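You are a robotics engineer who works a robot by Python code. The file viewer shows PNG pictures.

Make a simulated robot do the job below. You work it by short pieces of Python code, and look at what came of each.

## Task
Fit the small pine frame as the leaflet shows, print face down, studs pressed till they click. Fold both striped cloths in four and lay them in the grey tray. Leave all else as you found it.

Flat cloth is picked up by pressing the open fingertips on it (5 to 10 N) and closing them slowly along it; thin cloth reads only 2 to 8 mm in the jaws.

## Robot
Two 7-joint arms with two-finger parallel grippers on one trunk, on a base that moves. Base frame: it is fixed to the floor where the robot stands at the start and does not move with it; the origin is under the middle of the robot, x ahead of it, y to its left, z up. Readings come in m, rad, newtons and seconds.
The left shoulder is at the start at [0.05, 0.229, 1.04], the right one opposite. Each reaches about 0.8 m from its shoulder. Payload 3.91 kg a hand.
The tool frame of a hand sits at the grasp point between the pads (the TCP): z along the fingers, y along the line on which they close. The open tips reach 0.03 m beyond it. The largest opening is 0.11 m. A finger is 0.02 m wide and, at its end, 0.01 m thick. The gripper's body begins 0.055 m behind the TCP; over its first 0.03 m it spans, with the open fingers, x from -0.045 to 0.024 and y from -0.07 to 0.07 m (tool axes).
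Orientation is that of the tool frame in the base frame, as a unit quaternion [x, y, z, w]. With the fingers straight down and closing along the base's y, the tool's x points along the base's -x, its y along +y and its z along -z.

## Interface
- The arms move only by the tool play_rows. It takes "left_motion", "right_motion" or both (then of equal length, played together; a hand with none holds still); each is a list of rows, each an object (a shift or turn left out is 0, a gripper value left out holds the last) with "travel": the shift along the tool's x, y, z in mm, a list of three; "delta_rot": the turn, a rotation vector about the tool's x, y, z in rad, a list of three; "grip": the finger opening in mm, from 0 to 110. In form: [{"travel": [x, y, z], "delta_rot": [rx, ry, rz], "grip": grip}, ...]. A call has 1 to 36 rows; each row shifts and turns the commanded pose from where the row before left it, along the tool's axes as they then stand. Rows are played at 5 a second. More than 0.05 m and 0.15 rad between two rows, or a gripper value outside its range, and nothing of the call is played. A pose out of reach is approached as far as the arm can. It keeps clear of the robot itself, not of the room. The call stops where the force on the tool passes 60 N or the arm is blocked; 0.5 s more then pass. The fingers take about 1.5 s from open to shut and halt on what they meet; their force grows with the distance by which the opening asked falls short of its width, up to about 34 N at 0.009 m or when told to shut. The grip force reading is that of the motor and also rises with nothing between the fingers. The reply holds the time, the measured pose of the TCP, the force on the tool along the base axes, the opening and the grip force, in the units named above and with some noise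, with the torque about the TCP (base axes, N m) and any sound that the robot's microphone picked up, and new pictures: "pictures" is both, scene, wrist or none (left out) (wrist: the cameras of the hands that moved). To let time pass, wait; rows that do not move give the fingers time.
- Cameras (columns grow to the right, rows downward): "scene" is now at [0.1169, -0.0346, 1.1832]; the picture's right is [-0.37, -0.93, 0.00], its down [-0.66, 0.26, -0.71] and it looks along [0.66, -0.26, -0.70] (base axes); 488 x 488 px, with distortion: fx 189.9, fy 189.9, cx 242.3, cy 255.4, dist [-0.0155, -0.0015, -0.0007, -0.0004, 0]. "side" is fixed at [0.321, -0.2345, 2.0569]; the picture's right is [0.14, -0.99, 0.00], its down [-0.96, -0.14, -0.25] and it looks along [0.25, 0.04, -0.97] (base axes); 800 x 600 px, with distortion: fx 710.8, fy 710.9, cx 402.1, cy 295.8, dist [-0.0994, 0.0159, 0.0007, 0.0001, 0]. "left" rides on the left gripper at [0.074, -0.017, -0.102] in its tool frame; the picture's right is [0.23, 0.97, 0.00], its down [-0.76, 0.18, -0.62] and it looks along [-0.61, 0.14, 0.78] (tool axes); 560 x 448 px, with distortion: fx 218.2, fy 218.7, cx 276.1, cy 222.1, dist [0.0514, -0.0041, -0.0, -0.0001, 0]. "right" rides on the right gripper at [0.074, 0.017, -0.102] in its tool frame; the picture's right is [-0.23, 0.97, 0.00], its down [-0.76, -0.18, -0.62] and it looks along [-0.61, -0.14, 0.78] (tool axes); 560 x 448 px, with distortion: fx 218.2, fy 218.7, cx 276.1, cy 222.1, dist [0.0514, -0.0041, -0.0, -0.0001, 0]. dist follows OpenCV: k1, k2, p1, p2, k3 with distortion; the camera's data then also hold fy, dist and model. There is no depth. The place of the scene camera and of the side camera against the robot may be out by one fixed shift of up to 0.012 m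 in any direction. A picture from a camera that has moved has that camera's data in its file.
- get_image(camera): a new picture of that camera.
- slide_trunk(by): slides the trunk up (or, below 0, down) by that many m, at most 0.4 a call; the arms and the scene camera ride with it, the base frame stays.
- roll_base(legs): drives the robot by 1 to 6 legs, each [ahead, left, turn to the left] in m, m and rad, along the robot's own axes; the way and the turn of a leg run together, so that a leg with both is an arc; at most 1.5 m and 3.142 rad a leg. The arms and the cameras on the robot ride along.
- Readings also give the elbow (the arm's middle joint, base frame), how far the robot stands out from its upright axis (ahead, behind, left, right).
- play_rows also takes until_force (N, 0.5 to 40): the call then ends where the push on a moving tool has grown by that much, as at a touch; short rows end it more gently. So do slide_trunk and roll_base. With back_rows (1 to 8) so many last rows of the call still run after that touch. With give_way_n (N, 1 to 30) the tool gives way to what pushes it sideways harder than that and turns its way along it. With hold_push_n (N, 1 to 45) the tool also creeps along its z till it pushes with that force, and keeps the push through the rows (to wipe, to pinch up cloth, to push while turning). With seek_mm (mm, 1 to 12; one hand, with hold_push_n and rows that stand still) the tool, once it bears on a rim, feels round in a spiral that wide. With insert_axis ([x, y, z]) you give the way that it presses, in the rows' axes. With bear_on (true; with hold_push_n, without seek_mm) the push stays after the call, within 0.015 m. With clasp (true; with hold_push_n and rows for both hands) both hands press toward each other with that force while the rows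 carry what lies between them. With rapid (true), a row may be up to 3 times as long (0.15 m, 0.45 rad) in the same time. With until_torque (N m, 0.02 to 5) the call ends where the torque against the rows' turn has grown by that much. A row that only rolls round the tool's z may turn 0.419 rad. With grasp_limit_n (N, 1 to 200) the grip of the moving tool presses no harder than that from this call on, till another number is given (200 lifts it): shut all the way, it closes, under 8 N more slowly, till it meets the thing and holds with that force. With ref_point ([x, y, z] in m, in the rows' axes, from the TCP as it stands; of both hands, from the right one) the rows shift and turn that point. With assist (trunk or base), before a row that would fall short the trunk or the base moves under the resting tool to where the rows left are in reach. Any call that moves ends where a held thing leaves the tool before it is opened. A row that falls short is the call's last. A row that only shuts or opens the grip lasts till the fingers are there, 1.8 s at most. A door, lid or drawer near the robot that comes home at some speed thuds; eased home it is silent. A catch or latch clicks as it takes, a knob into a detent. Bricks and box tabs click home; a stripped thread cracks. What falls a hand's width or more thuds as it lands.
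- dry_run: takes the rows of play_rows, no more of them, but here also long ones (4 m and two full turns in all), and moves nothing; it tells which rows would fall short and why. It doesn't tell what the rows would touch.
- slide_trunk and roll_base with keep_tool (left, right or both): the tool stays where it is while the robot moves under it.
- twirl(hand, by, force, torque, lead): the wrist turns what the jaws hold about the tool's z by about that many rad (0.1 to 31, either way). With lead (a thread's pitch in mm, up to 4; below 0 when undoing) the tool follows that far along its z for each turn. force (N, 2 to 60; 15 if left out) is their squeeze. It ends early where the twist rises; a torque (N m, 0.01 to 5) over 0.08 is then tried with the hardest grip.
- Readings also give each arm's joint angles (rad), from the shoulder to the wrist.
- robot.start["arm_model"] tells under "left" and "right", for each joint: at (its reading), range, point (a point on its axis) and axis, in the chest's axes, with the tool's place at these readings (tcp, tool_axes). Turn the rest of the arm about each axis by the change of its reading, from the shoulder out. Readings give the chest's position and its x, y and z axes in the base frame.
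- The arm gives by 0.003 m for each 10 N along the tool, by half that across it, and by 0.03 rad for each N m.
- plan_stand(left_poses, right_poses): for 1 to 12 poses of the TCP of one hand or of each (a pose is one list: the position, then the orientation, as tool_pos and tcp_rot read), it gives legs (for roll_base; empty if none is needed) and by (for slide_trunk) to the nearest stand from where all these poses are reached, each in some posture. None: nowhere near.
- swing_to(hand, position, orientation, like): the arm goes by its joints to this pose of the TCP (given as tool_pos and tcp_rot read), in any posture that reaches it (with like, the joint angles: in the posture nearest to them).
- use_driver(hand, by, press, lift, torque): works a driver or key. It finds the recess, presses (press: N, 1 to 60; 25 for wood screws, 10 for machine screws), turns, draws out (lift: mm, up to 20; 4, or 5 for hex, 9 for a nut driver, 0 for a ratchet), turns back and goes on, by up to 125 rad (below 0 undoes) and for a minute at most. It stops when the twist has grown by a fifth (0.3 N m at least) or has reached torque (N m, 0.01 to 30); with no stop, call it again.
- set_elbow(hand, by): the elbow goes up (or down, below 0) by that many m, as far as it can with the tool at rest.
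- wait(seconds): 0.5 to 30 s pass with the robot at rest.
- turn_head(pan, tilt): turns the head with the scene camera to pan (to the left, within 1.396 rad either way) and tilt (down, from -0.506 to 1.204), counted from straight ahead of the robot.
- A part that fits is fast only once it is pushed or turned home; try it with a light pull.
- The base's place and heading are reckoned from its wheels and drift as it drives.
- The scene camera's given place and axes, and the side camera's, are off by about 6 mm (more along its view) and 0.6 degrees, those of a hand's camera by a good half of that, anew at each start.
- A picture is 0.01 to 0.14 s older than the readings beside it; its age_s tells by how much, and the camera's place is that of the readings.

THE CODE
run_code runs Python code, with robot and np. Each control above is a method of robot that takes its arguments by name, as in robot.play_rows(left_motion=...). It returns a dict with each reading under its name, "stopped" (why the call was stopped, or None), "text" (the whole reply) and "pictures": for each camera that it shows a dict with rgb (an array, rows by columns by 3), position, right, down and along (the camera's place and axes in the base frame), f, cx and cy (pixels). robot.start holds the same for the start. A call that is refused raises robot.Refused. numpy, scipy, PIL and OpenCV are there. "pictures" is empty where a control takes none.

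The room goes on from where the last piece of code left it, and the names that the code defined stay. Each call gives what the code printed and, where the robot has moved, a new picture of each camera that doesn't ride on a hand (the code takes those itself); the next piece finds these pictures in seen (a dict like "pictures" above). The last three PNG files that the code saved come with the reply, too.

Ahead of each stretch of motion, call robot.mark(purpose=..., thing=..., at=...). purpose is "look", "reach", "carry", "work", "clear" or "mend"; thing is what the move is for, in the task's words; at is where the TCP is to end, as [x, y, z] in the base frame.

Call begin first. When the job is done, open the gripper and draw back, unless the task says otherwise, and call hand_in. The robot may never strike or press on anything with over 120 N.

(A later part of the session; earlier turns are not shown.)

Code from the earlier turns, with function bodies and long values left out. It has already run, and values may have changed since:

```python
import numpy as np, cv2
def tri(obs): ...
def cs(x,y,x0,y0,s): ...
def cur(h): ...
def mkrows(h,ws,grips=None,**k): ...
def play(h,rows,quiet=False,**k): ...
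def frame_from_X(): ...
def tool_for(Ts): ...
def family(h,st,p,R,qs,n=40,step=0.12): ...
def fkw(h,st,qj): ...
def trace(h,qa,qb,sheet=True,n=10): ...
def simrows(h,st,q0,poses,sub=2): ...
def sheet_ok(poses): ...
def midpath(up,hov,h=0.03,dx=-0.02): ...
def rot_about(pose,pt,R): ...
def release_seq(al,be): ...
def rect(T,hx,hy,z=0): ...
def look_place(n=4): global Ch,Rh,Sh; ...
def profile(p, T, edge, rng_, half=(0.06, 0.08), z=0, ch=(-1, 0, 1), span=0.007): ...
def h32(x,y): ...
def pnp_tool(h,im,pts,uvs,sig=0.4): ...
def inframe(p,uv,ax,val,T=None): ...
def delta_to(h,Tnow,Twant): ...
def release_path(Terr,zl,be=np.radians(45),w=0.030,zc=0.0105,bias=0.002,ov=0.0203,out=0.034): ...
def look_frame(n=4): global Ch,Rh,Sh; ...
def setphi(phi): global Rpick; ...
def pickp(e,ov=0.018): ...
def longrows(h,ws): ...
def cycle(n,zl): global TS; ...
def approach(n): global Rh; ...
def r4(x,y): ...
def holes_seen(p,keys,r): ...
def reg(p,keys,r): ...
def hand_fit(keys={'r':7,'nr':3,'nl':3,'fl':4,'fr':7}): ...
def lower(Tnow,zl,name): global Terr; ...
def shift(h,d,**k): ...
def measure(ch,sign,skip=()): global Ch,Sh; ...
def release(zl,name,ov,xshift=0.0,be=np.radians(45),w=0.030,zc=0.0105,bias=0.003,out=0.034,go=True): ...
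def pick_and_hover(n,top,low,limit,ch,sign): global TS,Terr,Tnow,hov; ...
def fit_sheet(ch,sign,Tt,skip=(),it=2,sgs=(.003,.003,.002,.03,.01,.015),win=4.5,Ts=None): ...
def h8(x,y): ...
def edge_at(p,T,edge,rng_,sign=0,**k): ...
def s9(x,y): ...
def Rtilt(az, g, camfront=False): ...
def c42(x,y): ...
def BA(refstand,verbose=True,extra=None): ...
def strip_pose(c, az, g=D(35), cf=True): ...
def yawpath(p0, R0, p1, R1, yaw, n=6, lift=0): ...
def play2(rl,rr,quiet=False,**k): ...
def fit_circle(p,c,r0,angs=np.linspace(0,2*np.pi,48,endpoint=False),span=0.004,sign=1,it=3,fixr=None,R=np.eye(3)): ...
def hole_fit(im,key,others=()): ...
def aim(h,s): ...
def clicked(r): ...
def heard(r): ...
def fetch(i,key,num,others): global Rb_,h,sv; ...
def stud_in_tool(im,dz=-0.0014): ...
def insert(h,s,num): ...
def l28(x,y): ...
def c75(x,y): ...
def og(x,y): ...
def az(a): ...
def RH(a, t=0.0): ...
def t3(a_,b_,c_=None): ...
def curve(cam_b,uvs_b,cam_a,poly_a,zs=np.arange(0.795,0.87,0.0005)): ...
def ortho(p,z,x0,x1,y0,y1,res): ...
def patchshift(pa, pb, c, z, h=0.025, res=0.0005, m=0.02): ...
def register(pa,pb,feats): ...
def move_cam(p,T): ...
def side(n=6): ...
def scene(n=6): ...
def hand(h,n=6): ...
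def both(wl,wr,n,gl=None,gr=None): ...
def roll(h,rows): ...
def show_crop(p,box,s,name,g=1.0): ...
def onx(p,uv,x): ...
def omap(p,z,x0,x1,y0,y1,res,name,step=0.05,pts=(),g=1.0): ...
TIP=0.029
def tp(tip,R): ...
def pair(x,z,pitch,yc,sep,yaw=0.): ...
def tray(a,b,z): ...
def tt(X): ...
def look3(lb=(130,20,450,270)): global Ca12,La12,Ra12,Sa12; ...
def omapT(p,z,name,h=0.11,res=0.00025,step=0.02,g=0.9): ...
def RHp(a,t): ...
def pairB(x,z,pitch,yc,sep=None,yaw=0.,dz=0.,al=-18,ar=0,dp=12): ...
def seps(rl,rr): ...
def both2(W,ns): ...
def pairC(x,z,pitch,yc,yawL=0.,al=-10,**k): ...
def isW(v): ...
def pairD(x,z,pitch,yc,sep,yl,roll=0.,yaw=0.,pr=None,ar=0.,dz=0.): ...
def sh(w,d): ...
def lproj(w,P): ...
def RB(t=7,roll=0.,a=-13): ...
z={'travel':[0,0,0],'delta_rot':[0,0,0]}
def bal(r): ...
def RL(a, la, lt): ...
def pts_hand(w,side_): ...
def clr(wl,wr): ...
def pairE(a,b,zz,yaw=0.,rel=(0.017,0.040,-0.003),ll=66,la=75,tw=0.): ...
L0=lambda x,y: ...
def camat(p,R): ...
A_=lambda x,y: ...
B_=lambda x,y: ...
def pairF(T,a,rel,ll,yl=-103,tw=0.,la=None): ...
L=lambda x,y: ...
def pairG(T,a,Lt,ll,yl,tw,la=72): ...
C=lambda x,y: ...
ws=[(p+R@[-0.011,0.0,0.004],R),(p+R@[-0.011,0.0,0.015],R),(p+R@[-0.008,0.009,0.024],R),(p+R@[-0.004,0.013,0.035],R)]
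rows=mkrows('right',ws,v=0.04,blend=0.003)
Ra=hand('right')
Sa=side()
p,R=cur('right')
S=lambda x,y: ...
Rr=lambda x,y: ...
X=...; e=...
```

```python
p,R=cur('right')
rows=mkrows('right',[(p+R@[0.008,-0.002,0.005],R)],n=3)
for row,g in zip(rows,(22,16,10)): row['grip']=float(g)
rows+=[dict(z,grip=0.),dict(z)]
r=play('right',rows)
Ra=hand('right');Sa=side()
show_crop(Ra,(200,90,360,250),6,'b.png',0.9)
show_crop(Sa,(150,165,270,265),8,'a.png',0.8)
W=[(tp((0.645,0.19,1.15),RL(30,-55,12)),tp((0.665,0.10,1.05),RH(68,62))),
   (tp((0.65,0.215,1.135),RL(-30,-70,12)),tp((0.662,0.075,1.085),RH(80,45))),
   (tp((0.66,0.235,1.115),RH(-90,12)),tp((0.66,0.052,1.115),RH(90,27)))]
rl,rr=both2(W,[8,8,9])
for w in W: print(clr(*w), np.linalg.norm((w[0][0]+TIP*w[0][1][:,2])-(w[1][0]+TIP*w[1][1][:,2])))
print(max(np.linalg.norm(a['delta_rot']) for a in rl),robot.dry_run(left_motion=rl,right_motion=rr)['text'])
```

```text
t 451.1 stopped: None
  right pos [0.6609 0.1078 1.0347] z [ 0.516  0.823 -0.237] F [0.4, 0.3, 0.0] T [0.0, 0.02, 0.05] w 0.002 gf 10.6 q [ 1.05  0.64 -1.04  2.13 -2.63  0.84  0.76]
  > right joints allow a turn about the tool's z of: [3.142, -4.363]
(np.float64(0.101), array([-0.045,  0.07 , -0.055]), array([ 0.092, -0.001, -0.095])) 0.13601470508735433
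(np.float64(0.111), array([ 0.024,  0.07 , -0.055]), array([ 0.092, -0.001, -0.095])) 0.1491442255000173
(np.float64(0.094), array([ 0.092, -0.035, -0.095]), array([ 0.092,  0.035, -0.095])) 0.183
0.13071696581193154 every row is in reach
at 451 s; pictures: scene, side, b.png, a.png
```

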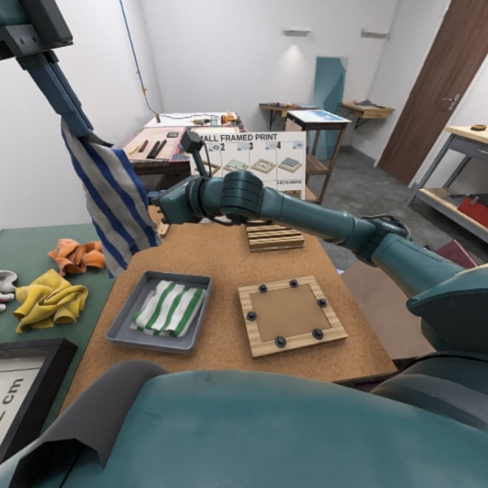

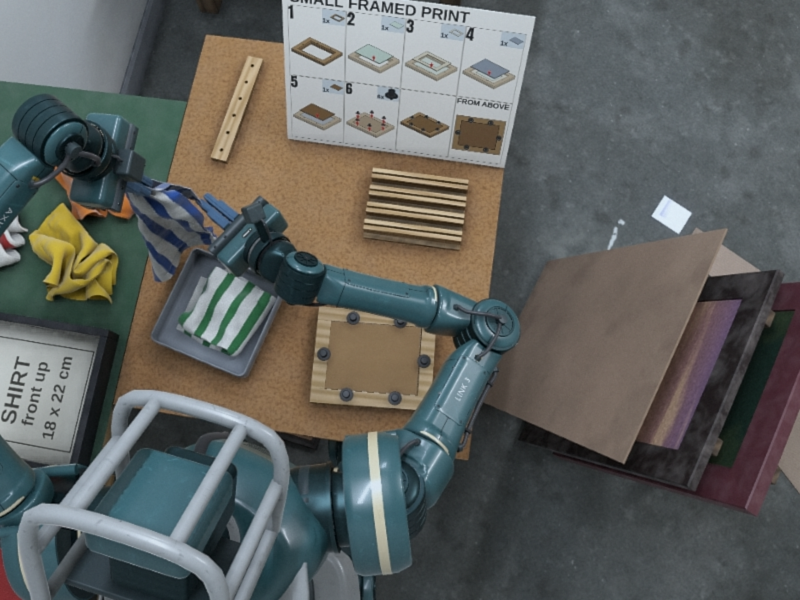

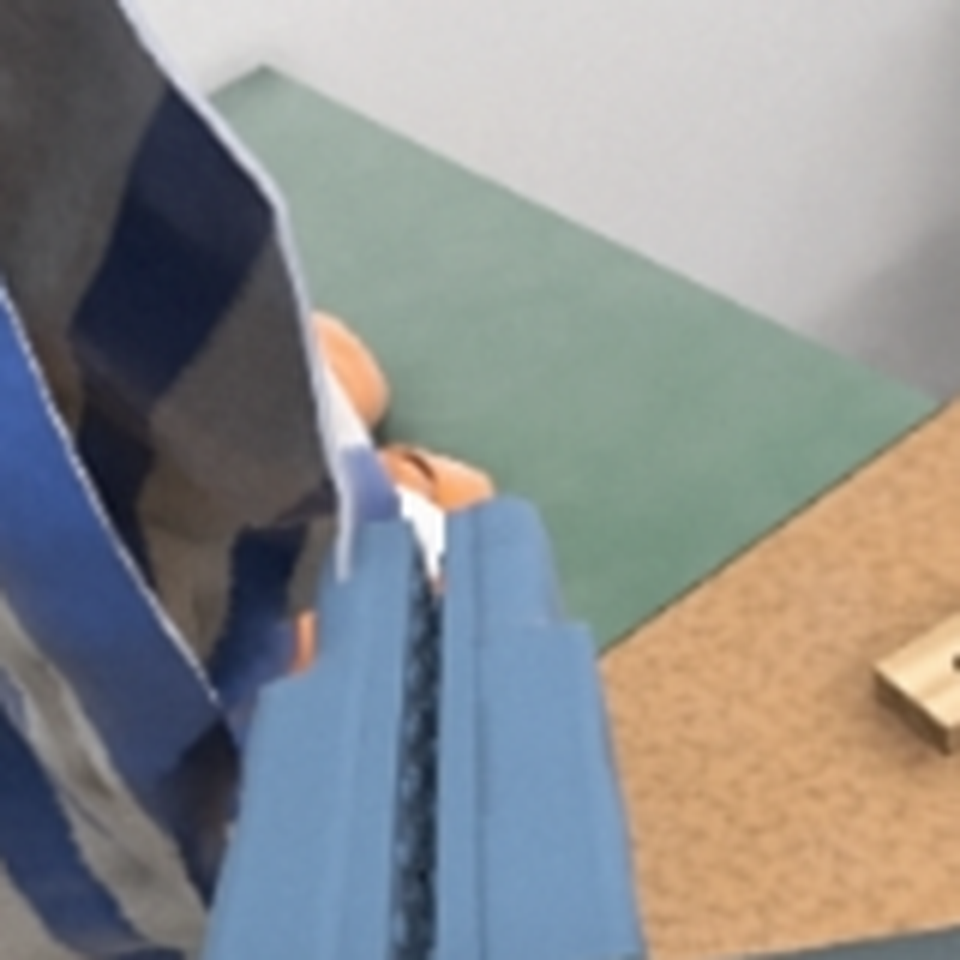

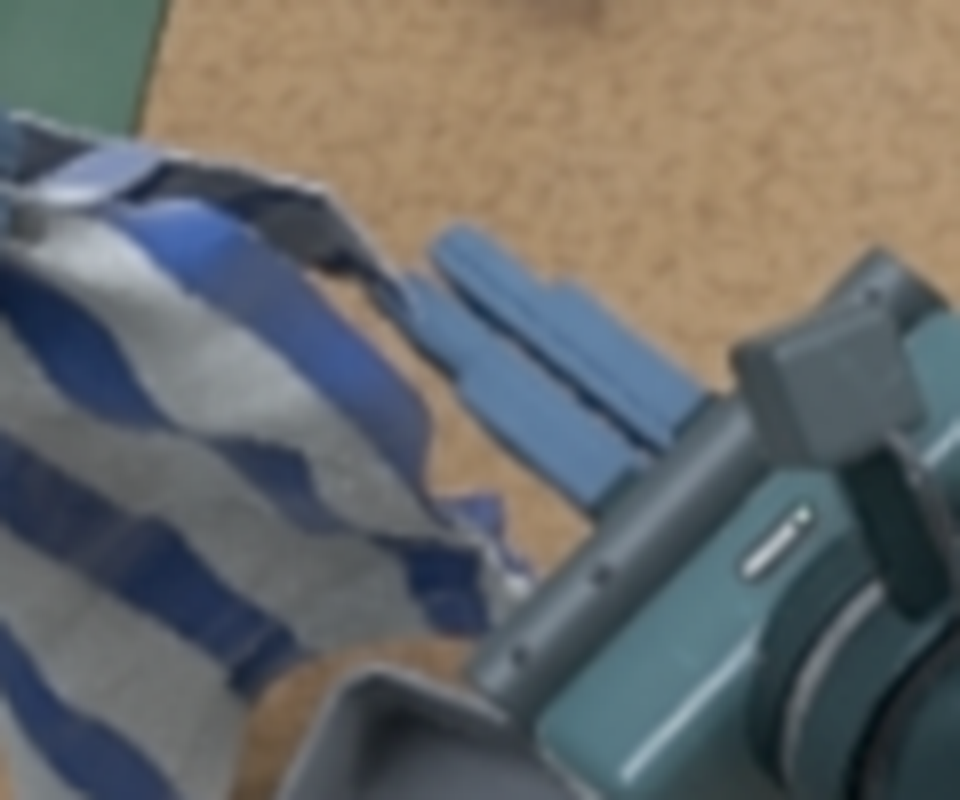

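```python
robot.mark(purpose='mend',thing='blue striped cloth',at=[float(v) for v in W[-1][1][0]])
r=play2(rl[:9],rr[:9])
Ra=hand('right',2);Ca=scene(2)
show_crop(Ra,(160,40,400,260),4,'b.png',0.9)
show_crop(Ca,(40,100,220,280),5,'c.png',0.6)
```

```text
t 453.4 stopped: None
  left pos [0.6418 0.1981 1.177 ] z [ 0.116 -0.178 -0.977] F [0.8, -0.3, 1.0] T [0.06, 0.13, 0.03] w 0.002 gf 33.6 q [ 2.24  0.37 -1.8   1.18 -0.91  1.64  0.96]
  right pos [0.6563 0.0726 1.0686] z [ 0.303  0.81  -0.502] F [0.6, 0.4, 0.4] T [-0.06, 0.07, 0.06] w 0.002 gf 10.3 q [ 1.34  0.75 -1.05  2.04 -1.87  0.96  0.33]
  > left joints allow a turn about the tool's z of: [4.014, -2.269]
  > right joints allow a turn about the tool's z of: [3.316, -3.491]
  elbows [0.367, 0.369, 1.2741] [0.561, -0.356, 1.0489] chest z 1.0934
at 455 s; pictures: scene, side, b.png, c.png
```

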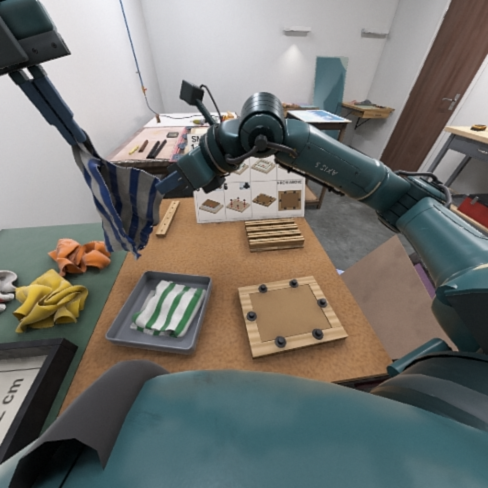

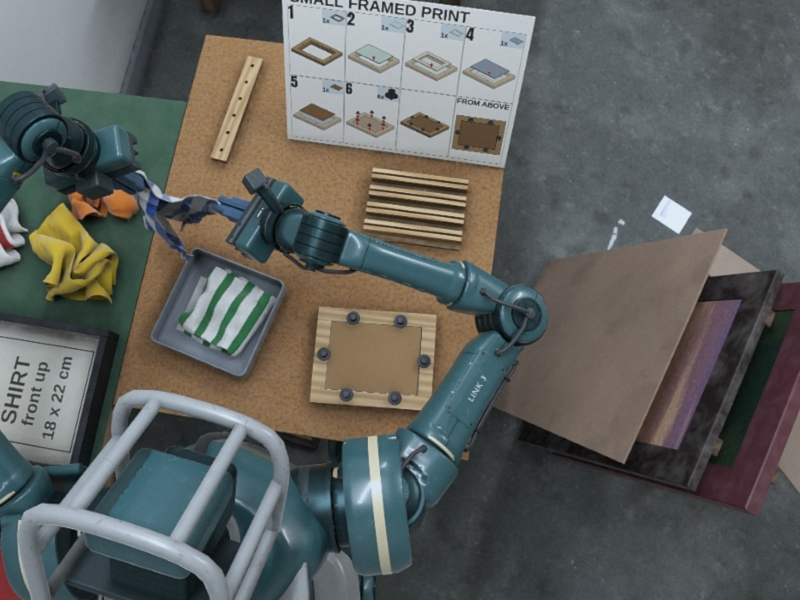

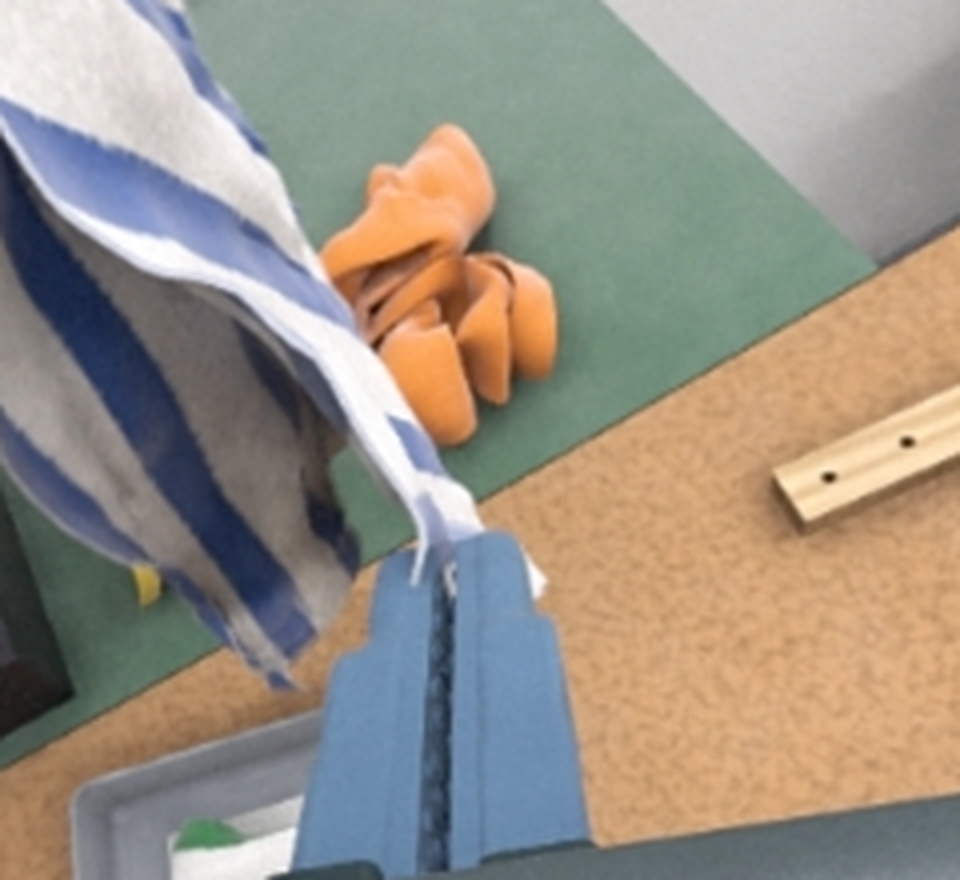

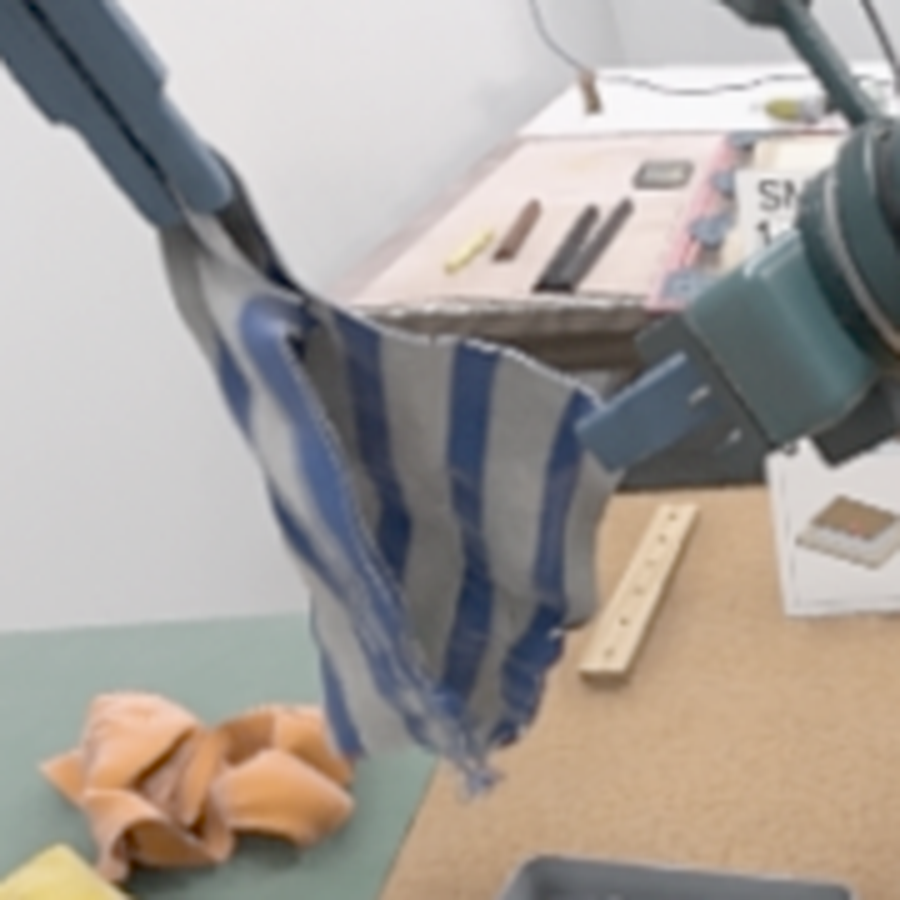

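```python
r=play2(rl[9:],rr[9:])
```

```text
t 458.5 stopped: None
  left pos [0.6602 0.2409 1.1433] z [-0.001 -0.211 -0.977] F [0.3, 0.0, 0.6] T [0.01, 0.03, 0.04] w 0.002 gf 34.3 q [ 2.03  0.37 -1.59  1.01 -1.08  1.83 -1.09]
  right pos [0.6598 0.0385 1.1412] z [-0.003  0.456 -0.89 ] F [0.0, 0.9, 0.3] T [-0.11, 0.0, 0.01] w 0.002 gf 10.3 q [ 1.74  0.52 -1.09  1.52 -1.32  1.67 -0.2 ]
  > left joints allow a turn about the tool's z of: [1.92, -4.363]
  > right joints allow a turn about the tool's z of: [3.316, -2.793]
  elbows [0.397, 0.378, 1.2209] [0.582, -0.2891, 1.1471] chest z 1.0915
at 459 s; pictures: scene, side
```

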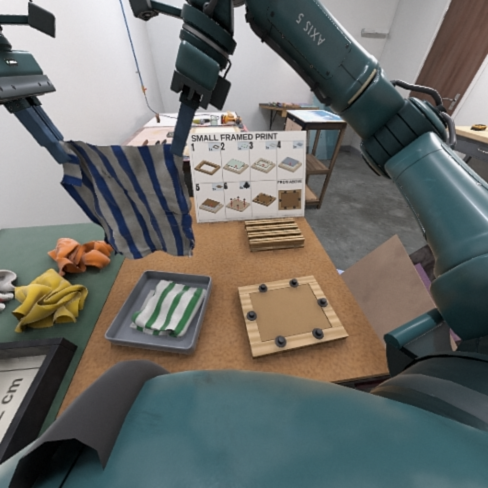

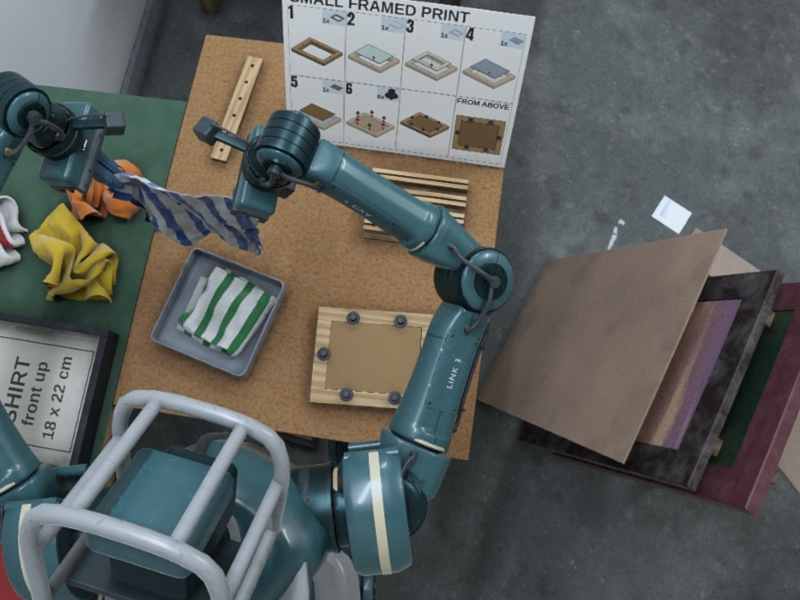

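```python
La=hand('left');Ra=hand('right');Ca=scene();Sa=side()
show_crop(La,(120,0,440,280),3.5,'a.png',0.9)
show_crop(Ra,(120,0,440,280),3.5,'b.png',0.9)
show_crop(Ca,(30,110,230,310),5.5,'c.png',0.6)
```

```text
at 459 s; pictures: a.png, b.png, c.png
```

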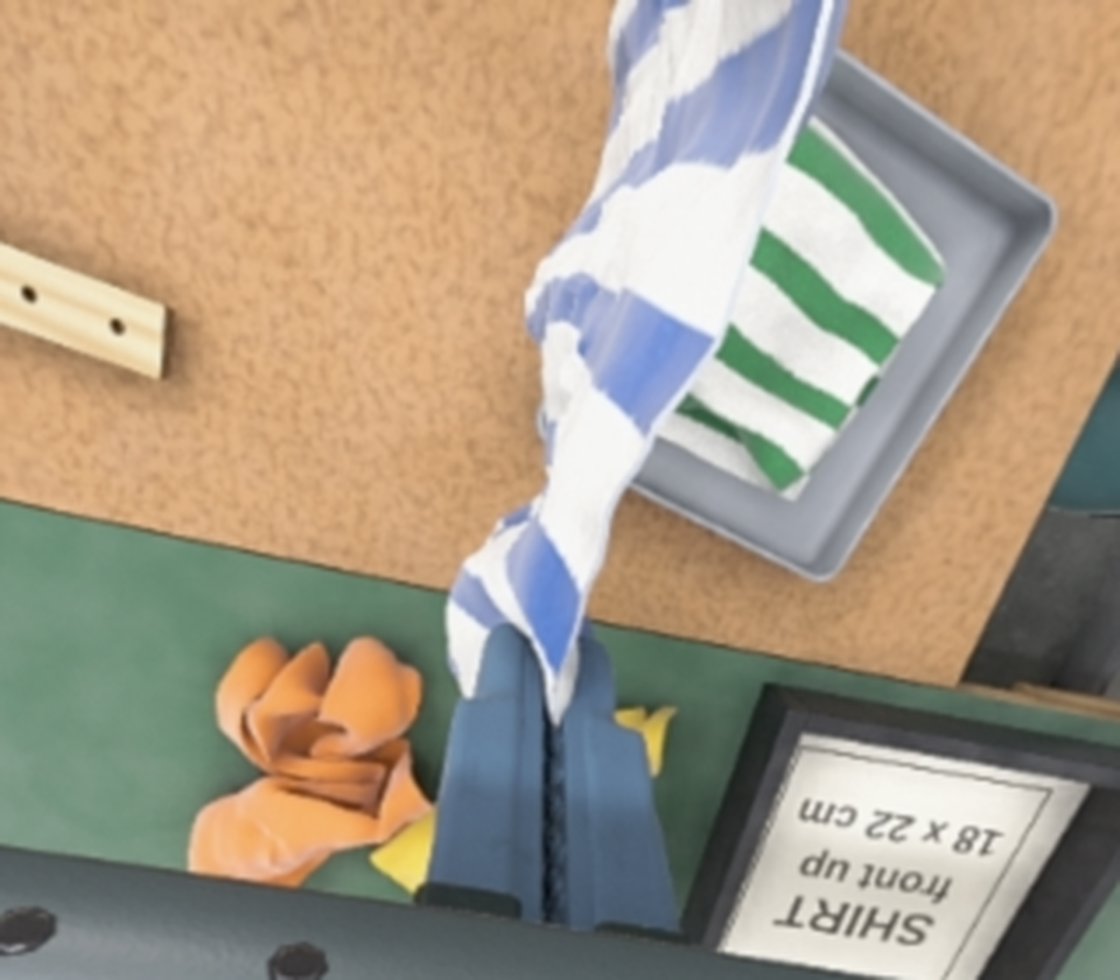

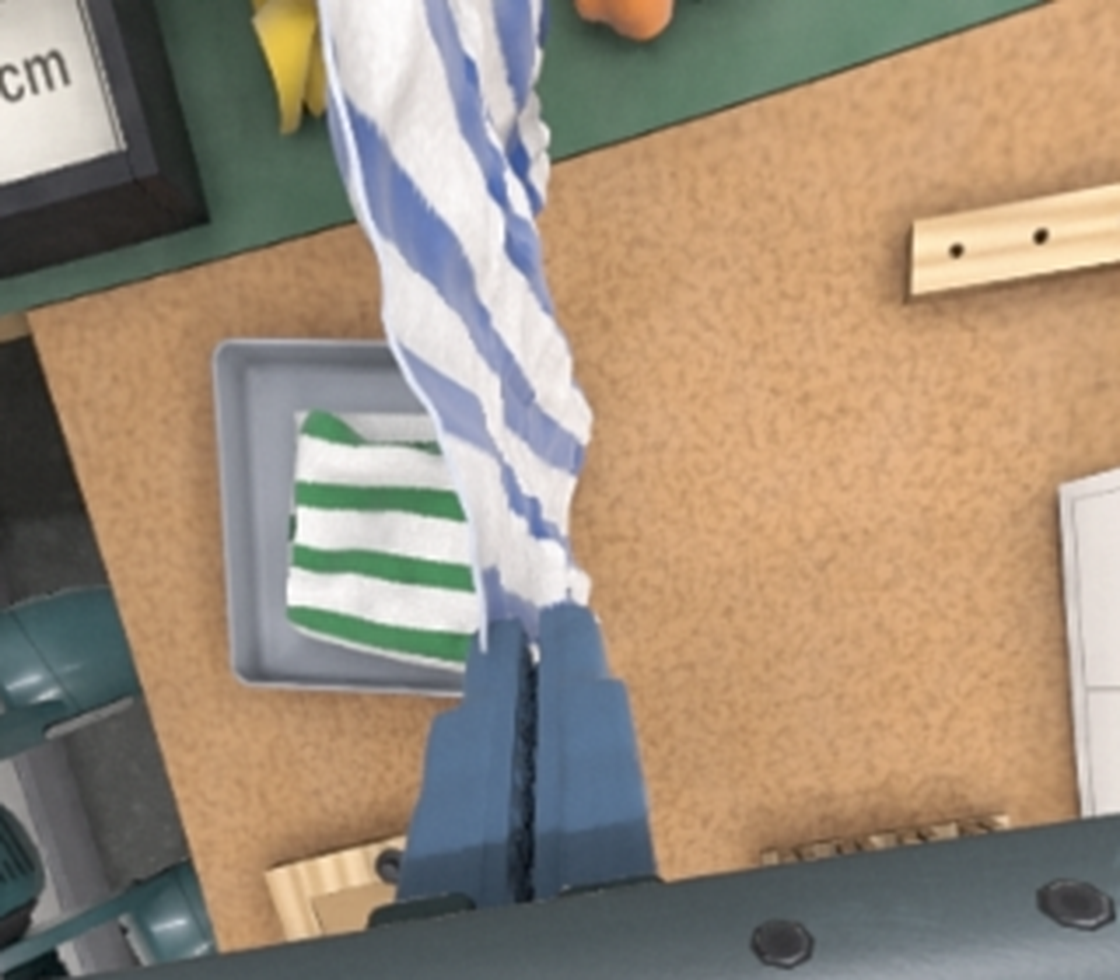

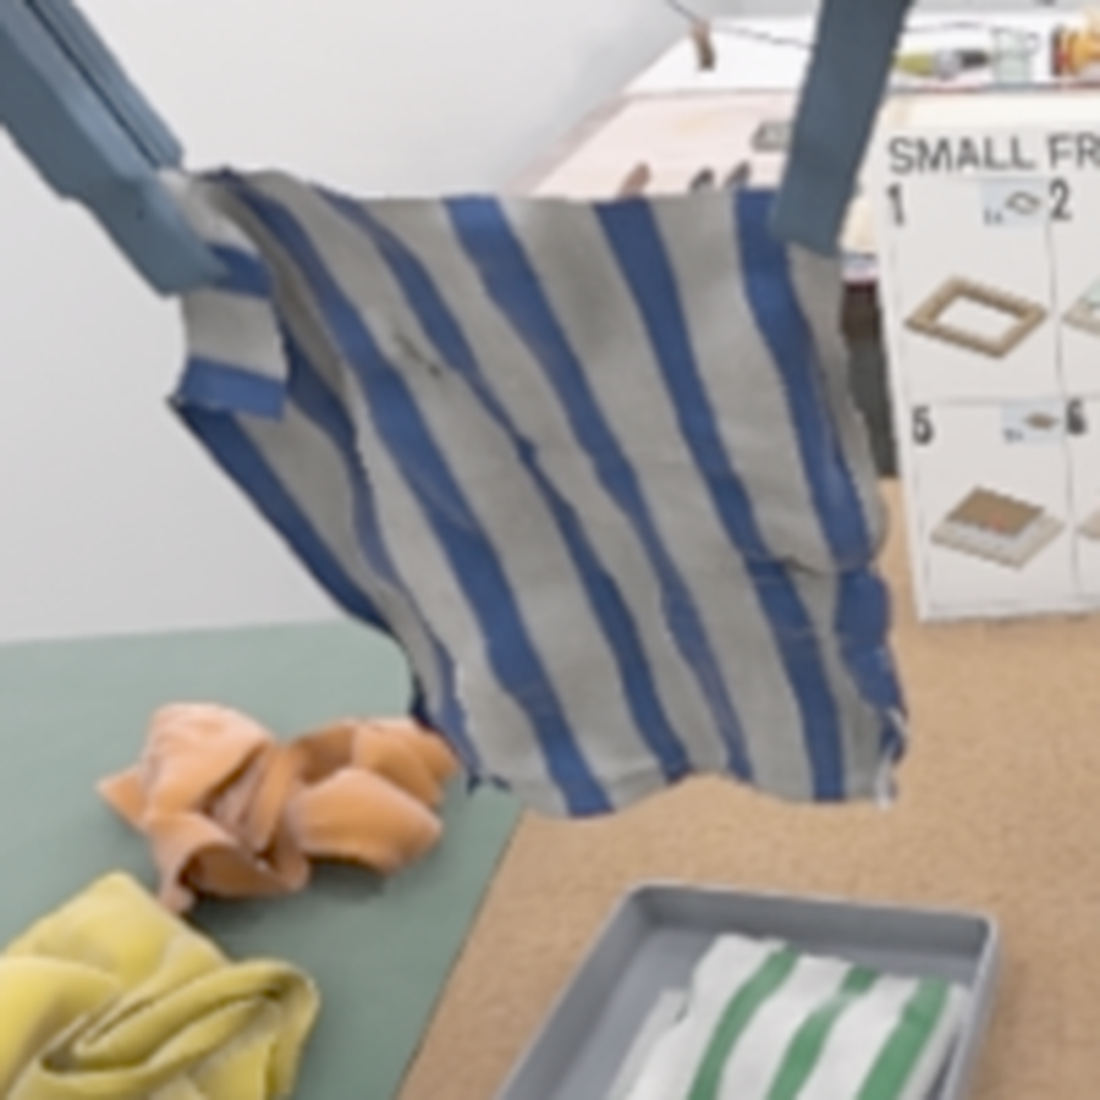

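```python
Ca=scene(10);Sa=side(10)
show_crop(Sa,(90,150,280,270),6,'a.png',0.7)
show_crop(Ca,(95,205,205,270),10,'c.png',0.6)
show_crop(Ra,(200,0,320,200),5,'b.png',1.3)
C=lambda x,y:(Ca,cs(x,y,30,110,5.5))
for n,uv in (('D',(283,415)),('D fold',(170,400)),('Bbot',(472,792)),('s5bot',(590,815)),('s4bot',(678,778)),('s3bot',(742,780)),('s2bot',(828,800)),('Abot',(885,805))):
    print(n,onx(Ca,cs(*uv,30,110,5.5),0.66).round(3))
```

```text
D [0.66 0.23 1.07]
D fold [0.66  0.261 1.077]
Bbot [0.66  0.246 0.898]
s5bot [0.66  0.203 0.879]
s4bot [0.66  0.158 0.897]
s3bot [0.66  0.131 0.893]
s2bot [0.66  0.096 0.877]
Abot [0.66  0.071 0.87 ]
at 459 s; pictures: a.png, c.png, b.png
```

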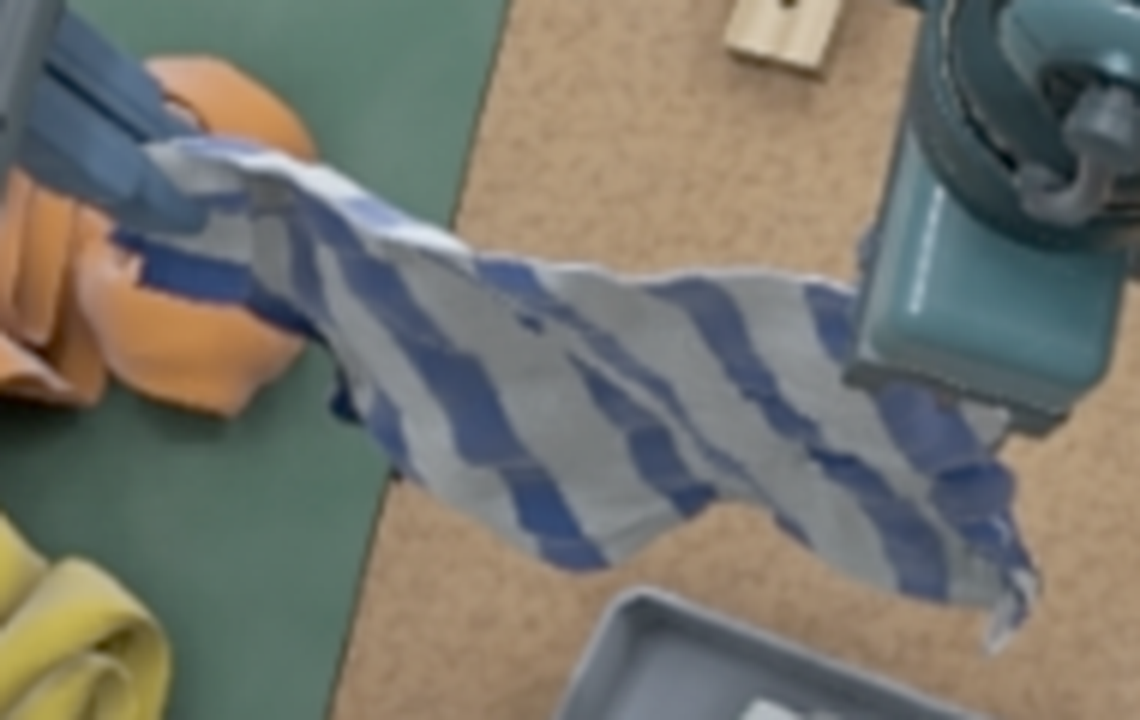

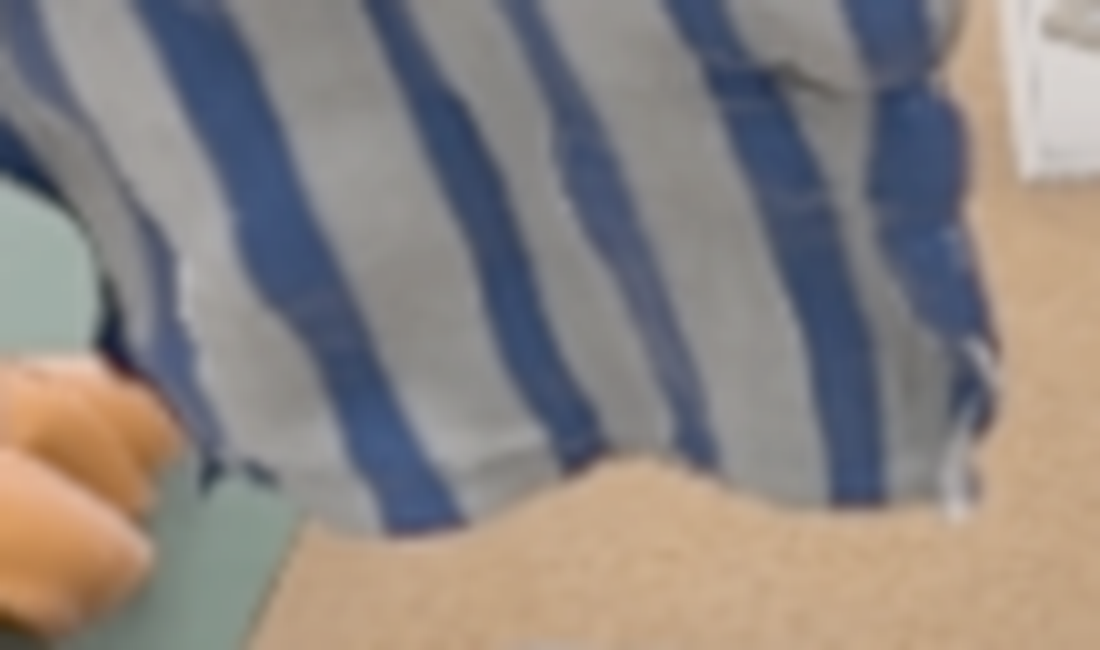

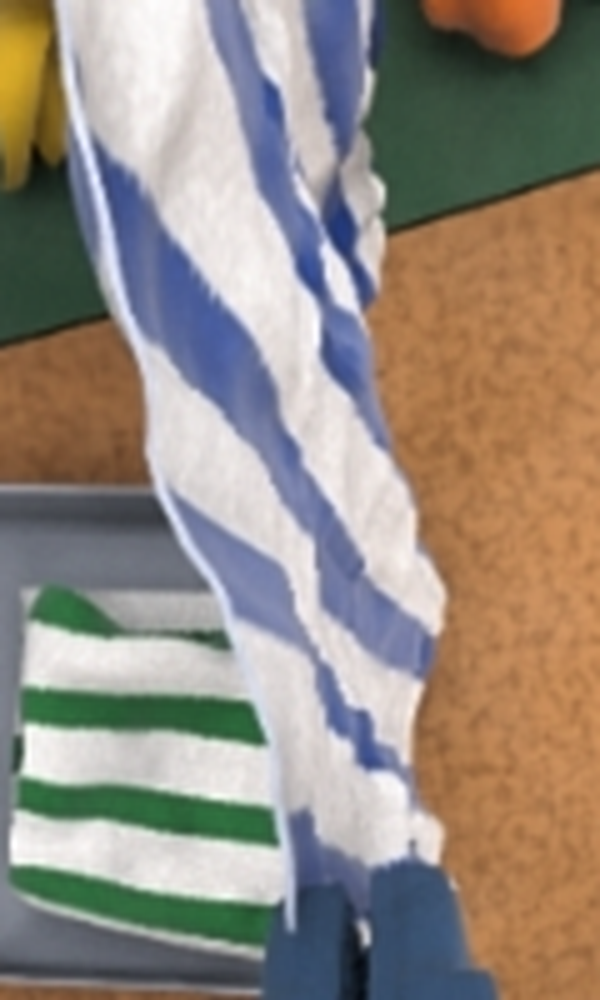

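```python
W=[(tp((0.66,0.225,1.06),RH(-90,40)),tp((0.66,0.075,1.16),RL(90,70,18))),
   (tp((0.655,0.17,1.02),RH(-90,68)),tp((0.66,0.105,1.185),RL(90,35,14)))]
rl,rr=both2(W,[6,7])
for w in W: print(clr(*w), np.linalg.norm((w[0][0]+TIP*w[0][1][:,2])-(w[1][0]+TIP*w[1][1][:,2])))
t=robot.dry_run(left_motion=rl,right_motion=rr)['text']; print(t)
if 'every row' in t:
    wl=tp((0.65,0.215,0.975),RH(-90,70))
    robot.mark(purpose='mend',thing='blue striped cloth',at=[float(v) for v in wl[0]])
    r=play2(rl,rr)
    if not r['stopped']:
        p,R=cur('left')
        rows=[dict(z,grip=22.)]+mkrows('left',[(p-0.035*R[:,2]+[0,0,-0.012],R),wl],grips=[36,36],v=0.08)
        for row in rows[1:]: row['grip']=36.
        r=play('left',rows)
```

```text
(np.float64(0.141), array([ 0.092,  0.001, -0.095]), array([ 0.092, -0.001, -0.095])) 0.18027756377319942
(np.float64(0.138), array([ 0.092,  0.001, -0.095]), array([ 0.011, -0.014,  0.03 ])) 0.17741194999210178
every row is in reach
t 462.5 stopped: None
  left pos [0.6552 0.1967 1.0311] z [ 0.005 -0.927 -0.374] F [0.5, 0.5, 0.9] T [0.02, 0.03, -0.02] w 0.002 gf 34.0 q [ 1.43  0.65 -1.29  1.28 -0.61  1.32 -1.3 ]
  right pos [0.6547 0.1007 1.2122] z [ 0.205  0.137 -0.969] F [-0.6, 0.4, -0.5] T [-0.02, -0.06, -0.01] w 0.002 gf 10.7 q [ 2.15  0.15 -1.44  1.1  -1.29  1.81 -0.28]
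  > left joints allow a turn about the tool's z of: [1.92, -4.887]
  > right joints allow a turn about the tool's z of: [3.316, -2.618]
  elbows [0.3672, 0.452, 1.0599] [0.5392, -0.1839, 1.2641] chest z 1.0916
t 465.2 stopped: None
  left pos [0.6501 0.2427 0.9846] z [-0.003 -0.938 -0.347] F [0.6, 0.7, 1.1] T [0.09, 0.01, -0.08] w 0.0359 gf 0.0 q [ 1.35  0.7  -1.31  1.19 -0.57  1.4  -1.46]
  > left joints allow a turn about the tool's z of: [1.745, -5.061]
at 466 s; pictures: scene, side
```

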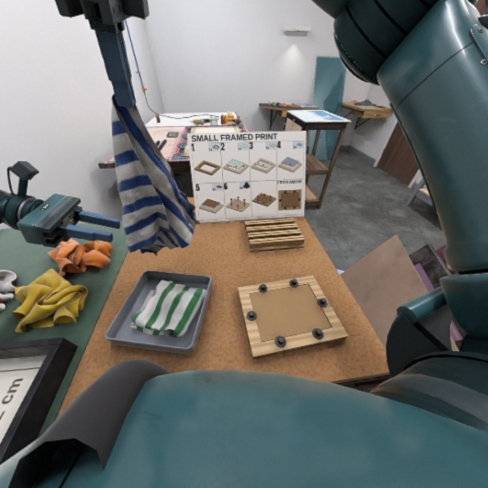

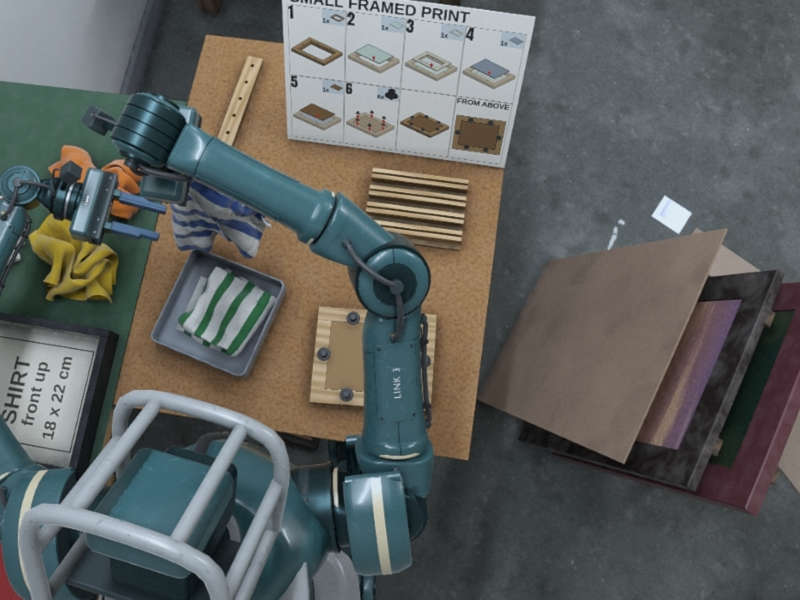

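```python
La=hand('left');Ra=hand('right');Ca=scene();Sa=side()
show_crop(La,(140,0,420,280),4,'a.png',0.9)
show_crop(Sa,(110,140,290,290),6,'b.png',0.7)
show_crop(Ca,(60,100,230,290),6,'c.png',0.6)
```

```text
at 470 s; pictures: a.png, b.png, c.png
```

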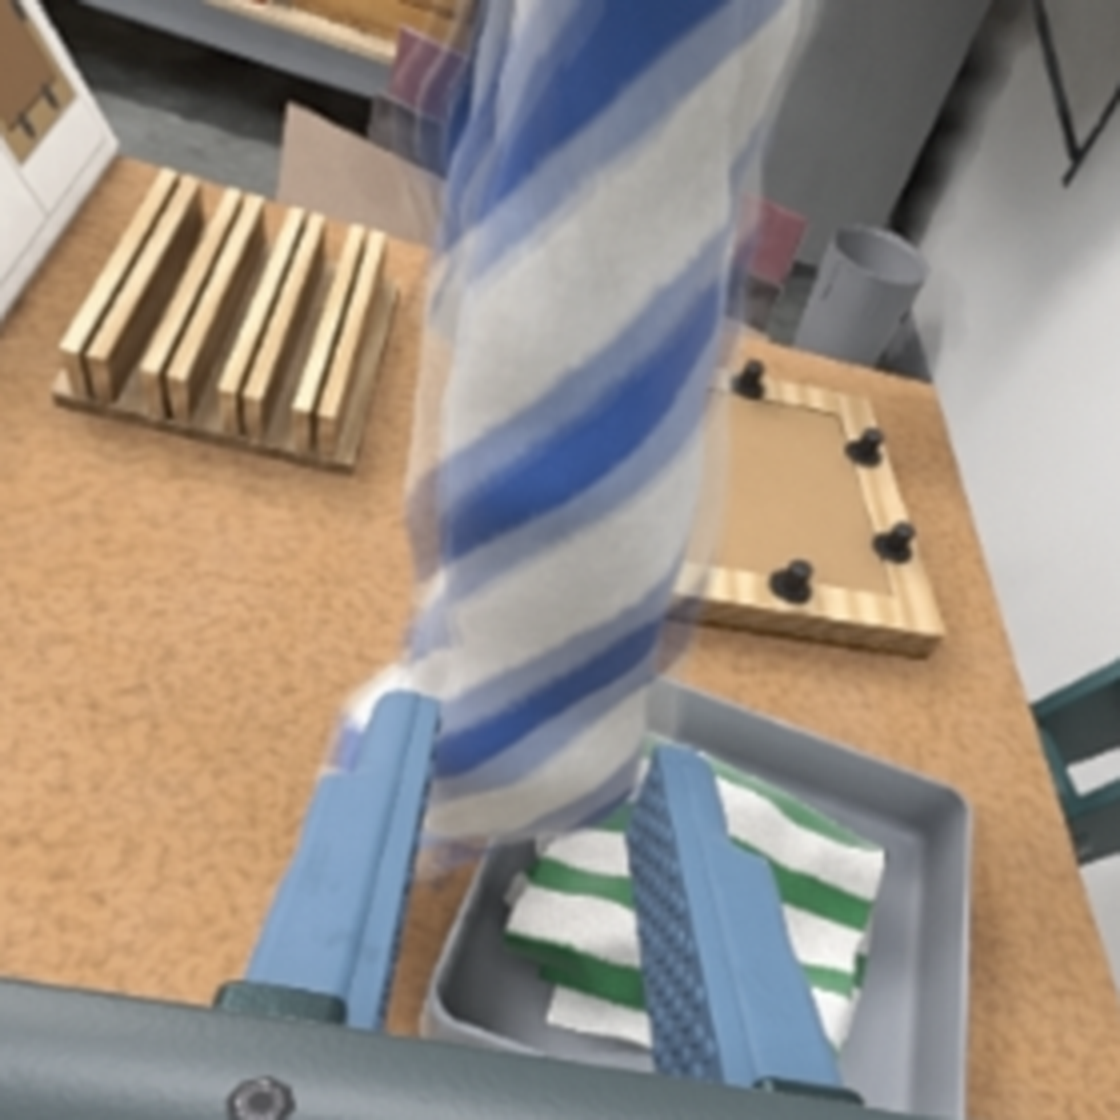

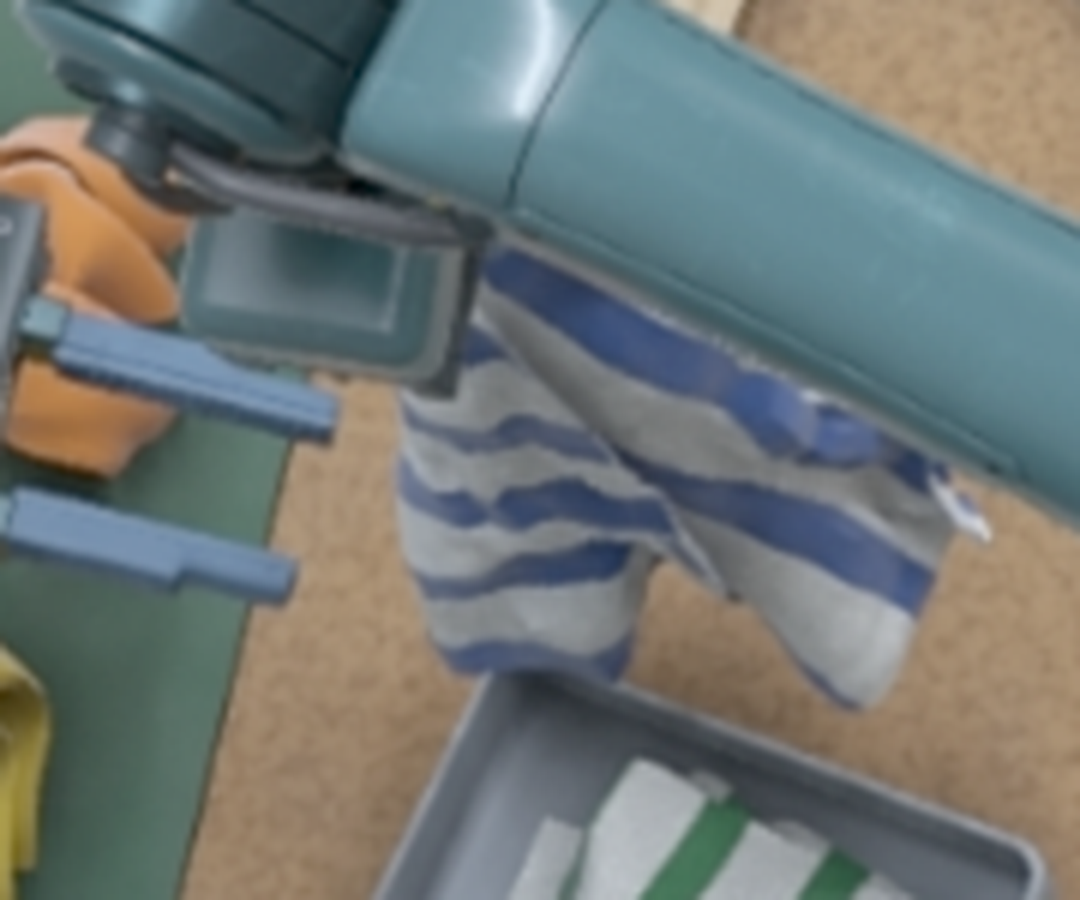

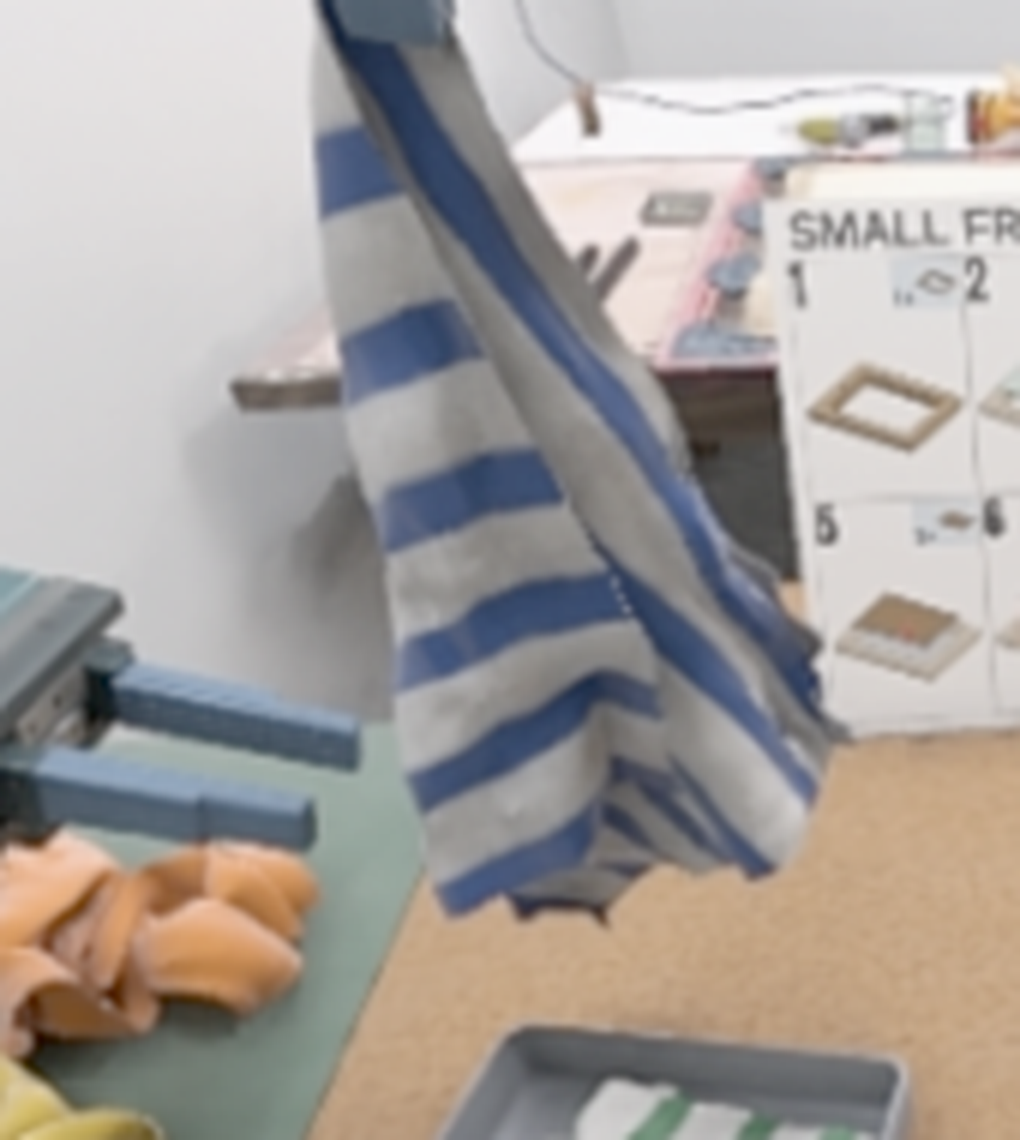

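```python
La=hand('left');Ra=hand('right');Ca=scene(10);Sa=side(10)
show_crop(Sa,(165,190,265,270),11,'b.png',0.7)
show_crop(Ca,(115,170,205,265),11,'c.png',0.6)
show_crop(Ra,(180,80,380,280),5,'a.png',0.9)
C=lambda x,y:(Ca,cs(x,y,60,100,6)); S=lambda x,y:(Sa,cs(x,y,110,140,6))
for n,c,s in (('s5 end',(620,598),(640,478)),('s6 end',(658,703),(680,530)),('D',(668,785),(735,597)),('s7 mid',(590,835),(628,650)),('s7 left',(445,900),(450,665)),('s6 mid',(590,690),(630,555)),('s6 left',(415,790),(420,590))):
    X,e=tri([C(*c),S(*s)]); print(n,X.round(3),e)
```

```text
s5 end [0.647 0.096 1.041] [np.float64(4.4), np.float64(4.4)]
s6 end [0.648 0.095 1.002] [np.float64(5.0), np.float64(5.0)]
D [0.641 0.092 0.971] [np.float64(1.0), np.float64(1.0)]
s7 mid [0.624 0.119 0.964] [np.float64(0.2), np.float64(0.2)]
s7 left [0.618 0.174 0.944] [np.float64(0.5), np.float64(0.5)]
s6 mid [0.634 0.106 1.016] [np.float64(0.6), np.float64(0.6)]
s6 left [0.626 0.17  0.987] [np.float64(0.2), np.float64(0.2)]
at 470 s; pictures: b.png, c.png, a.png
```

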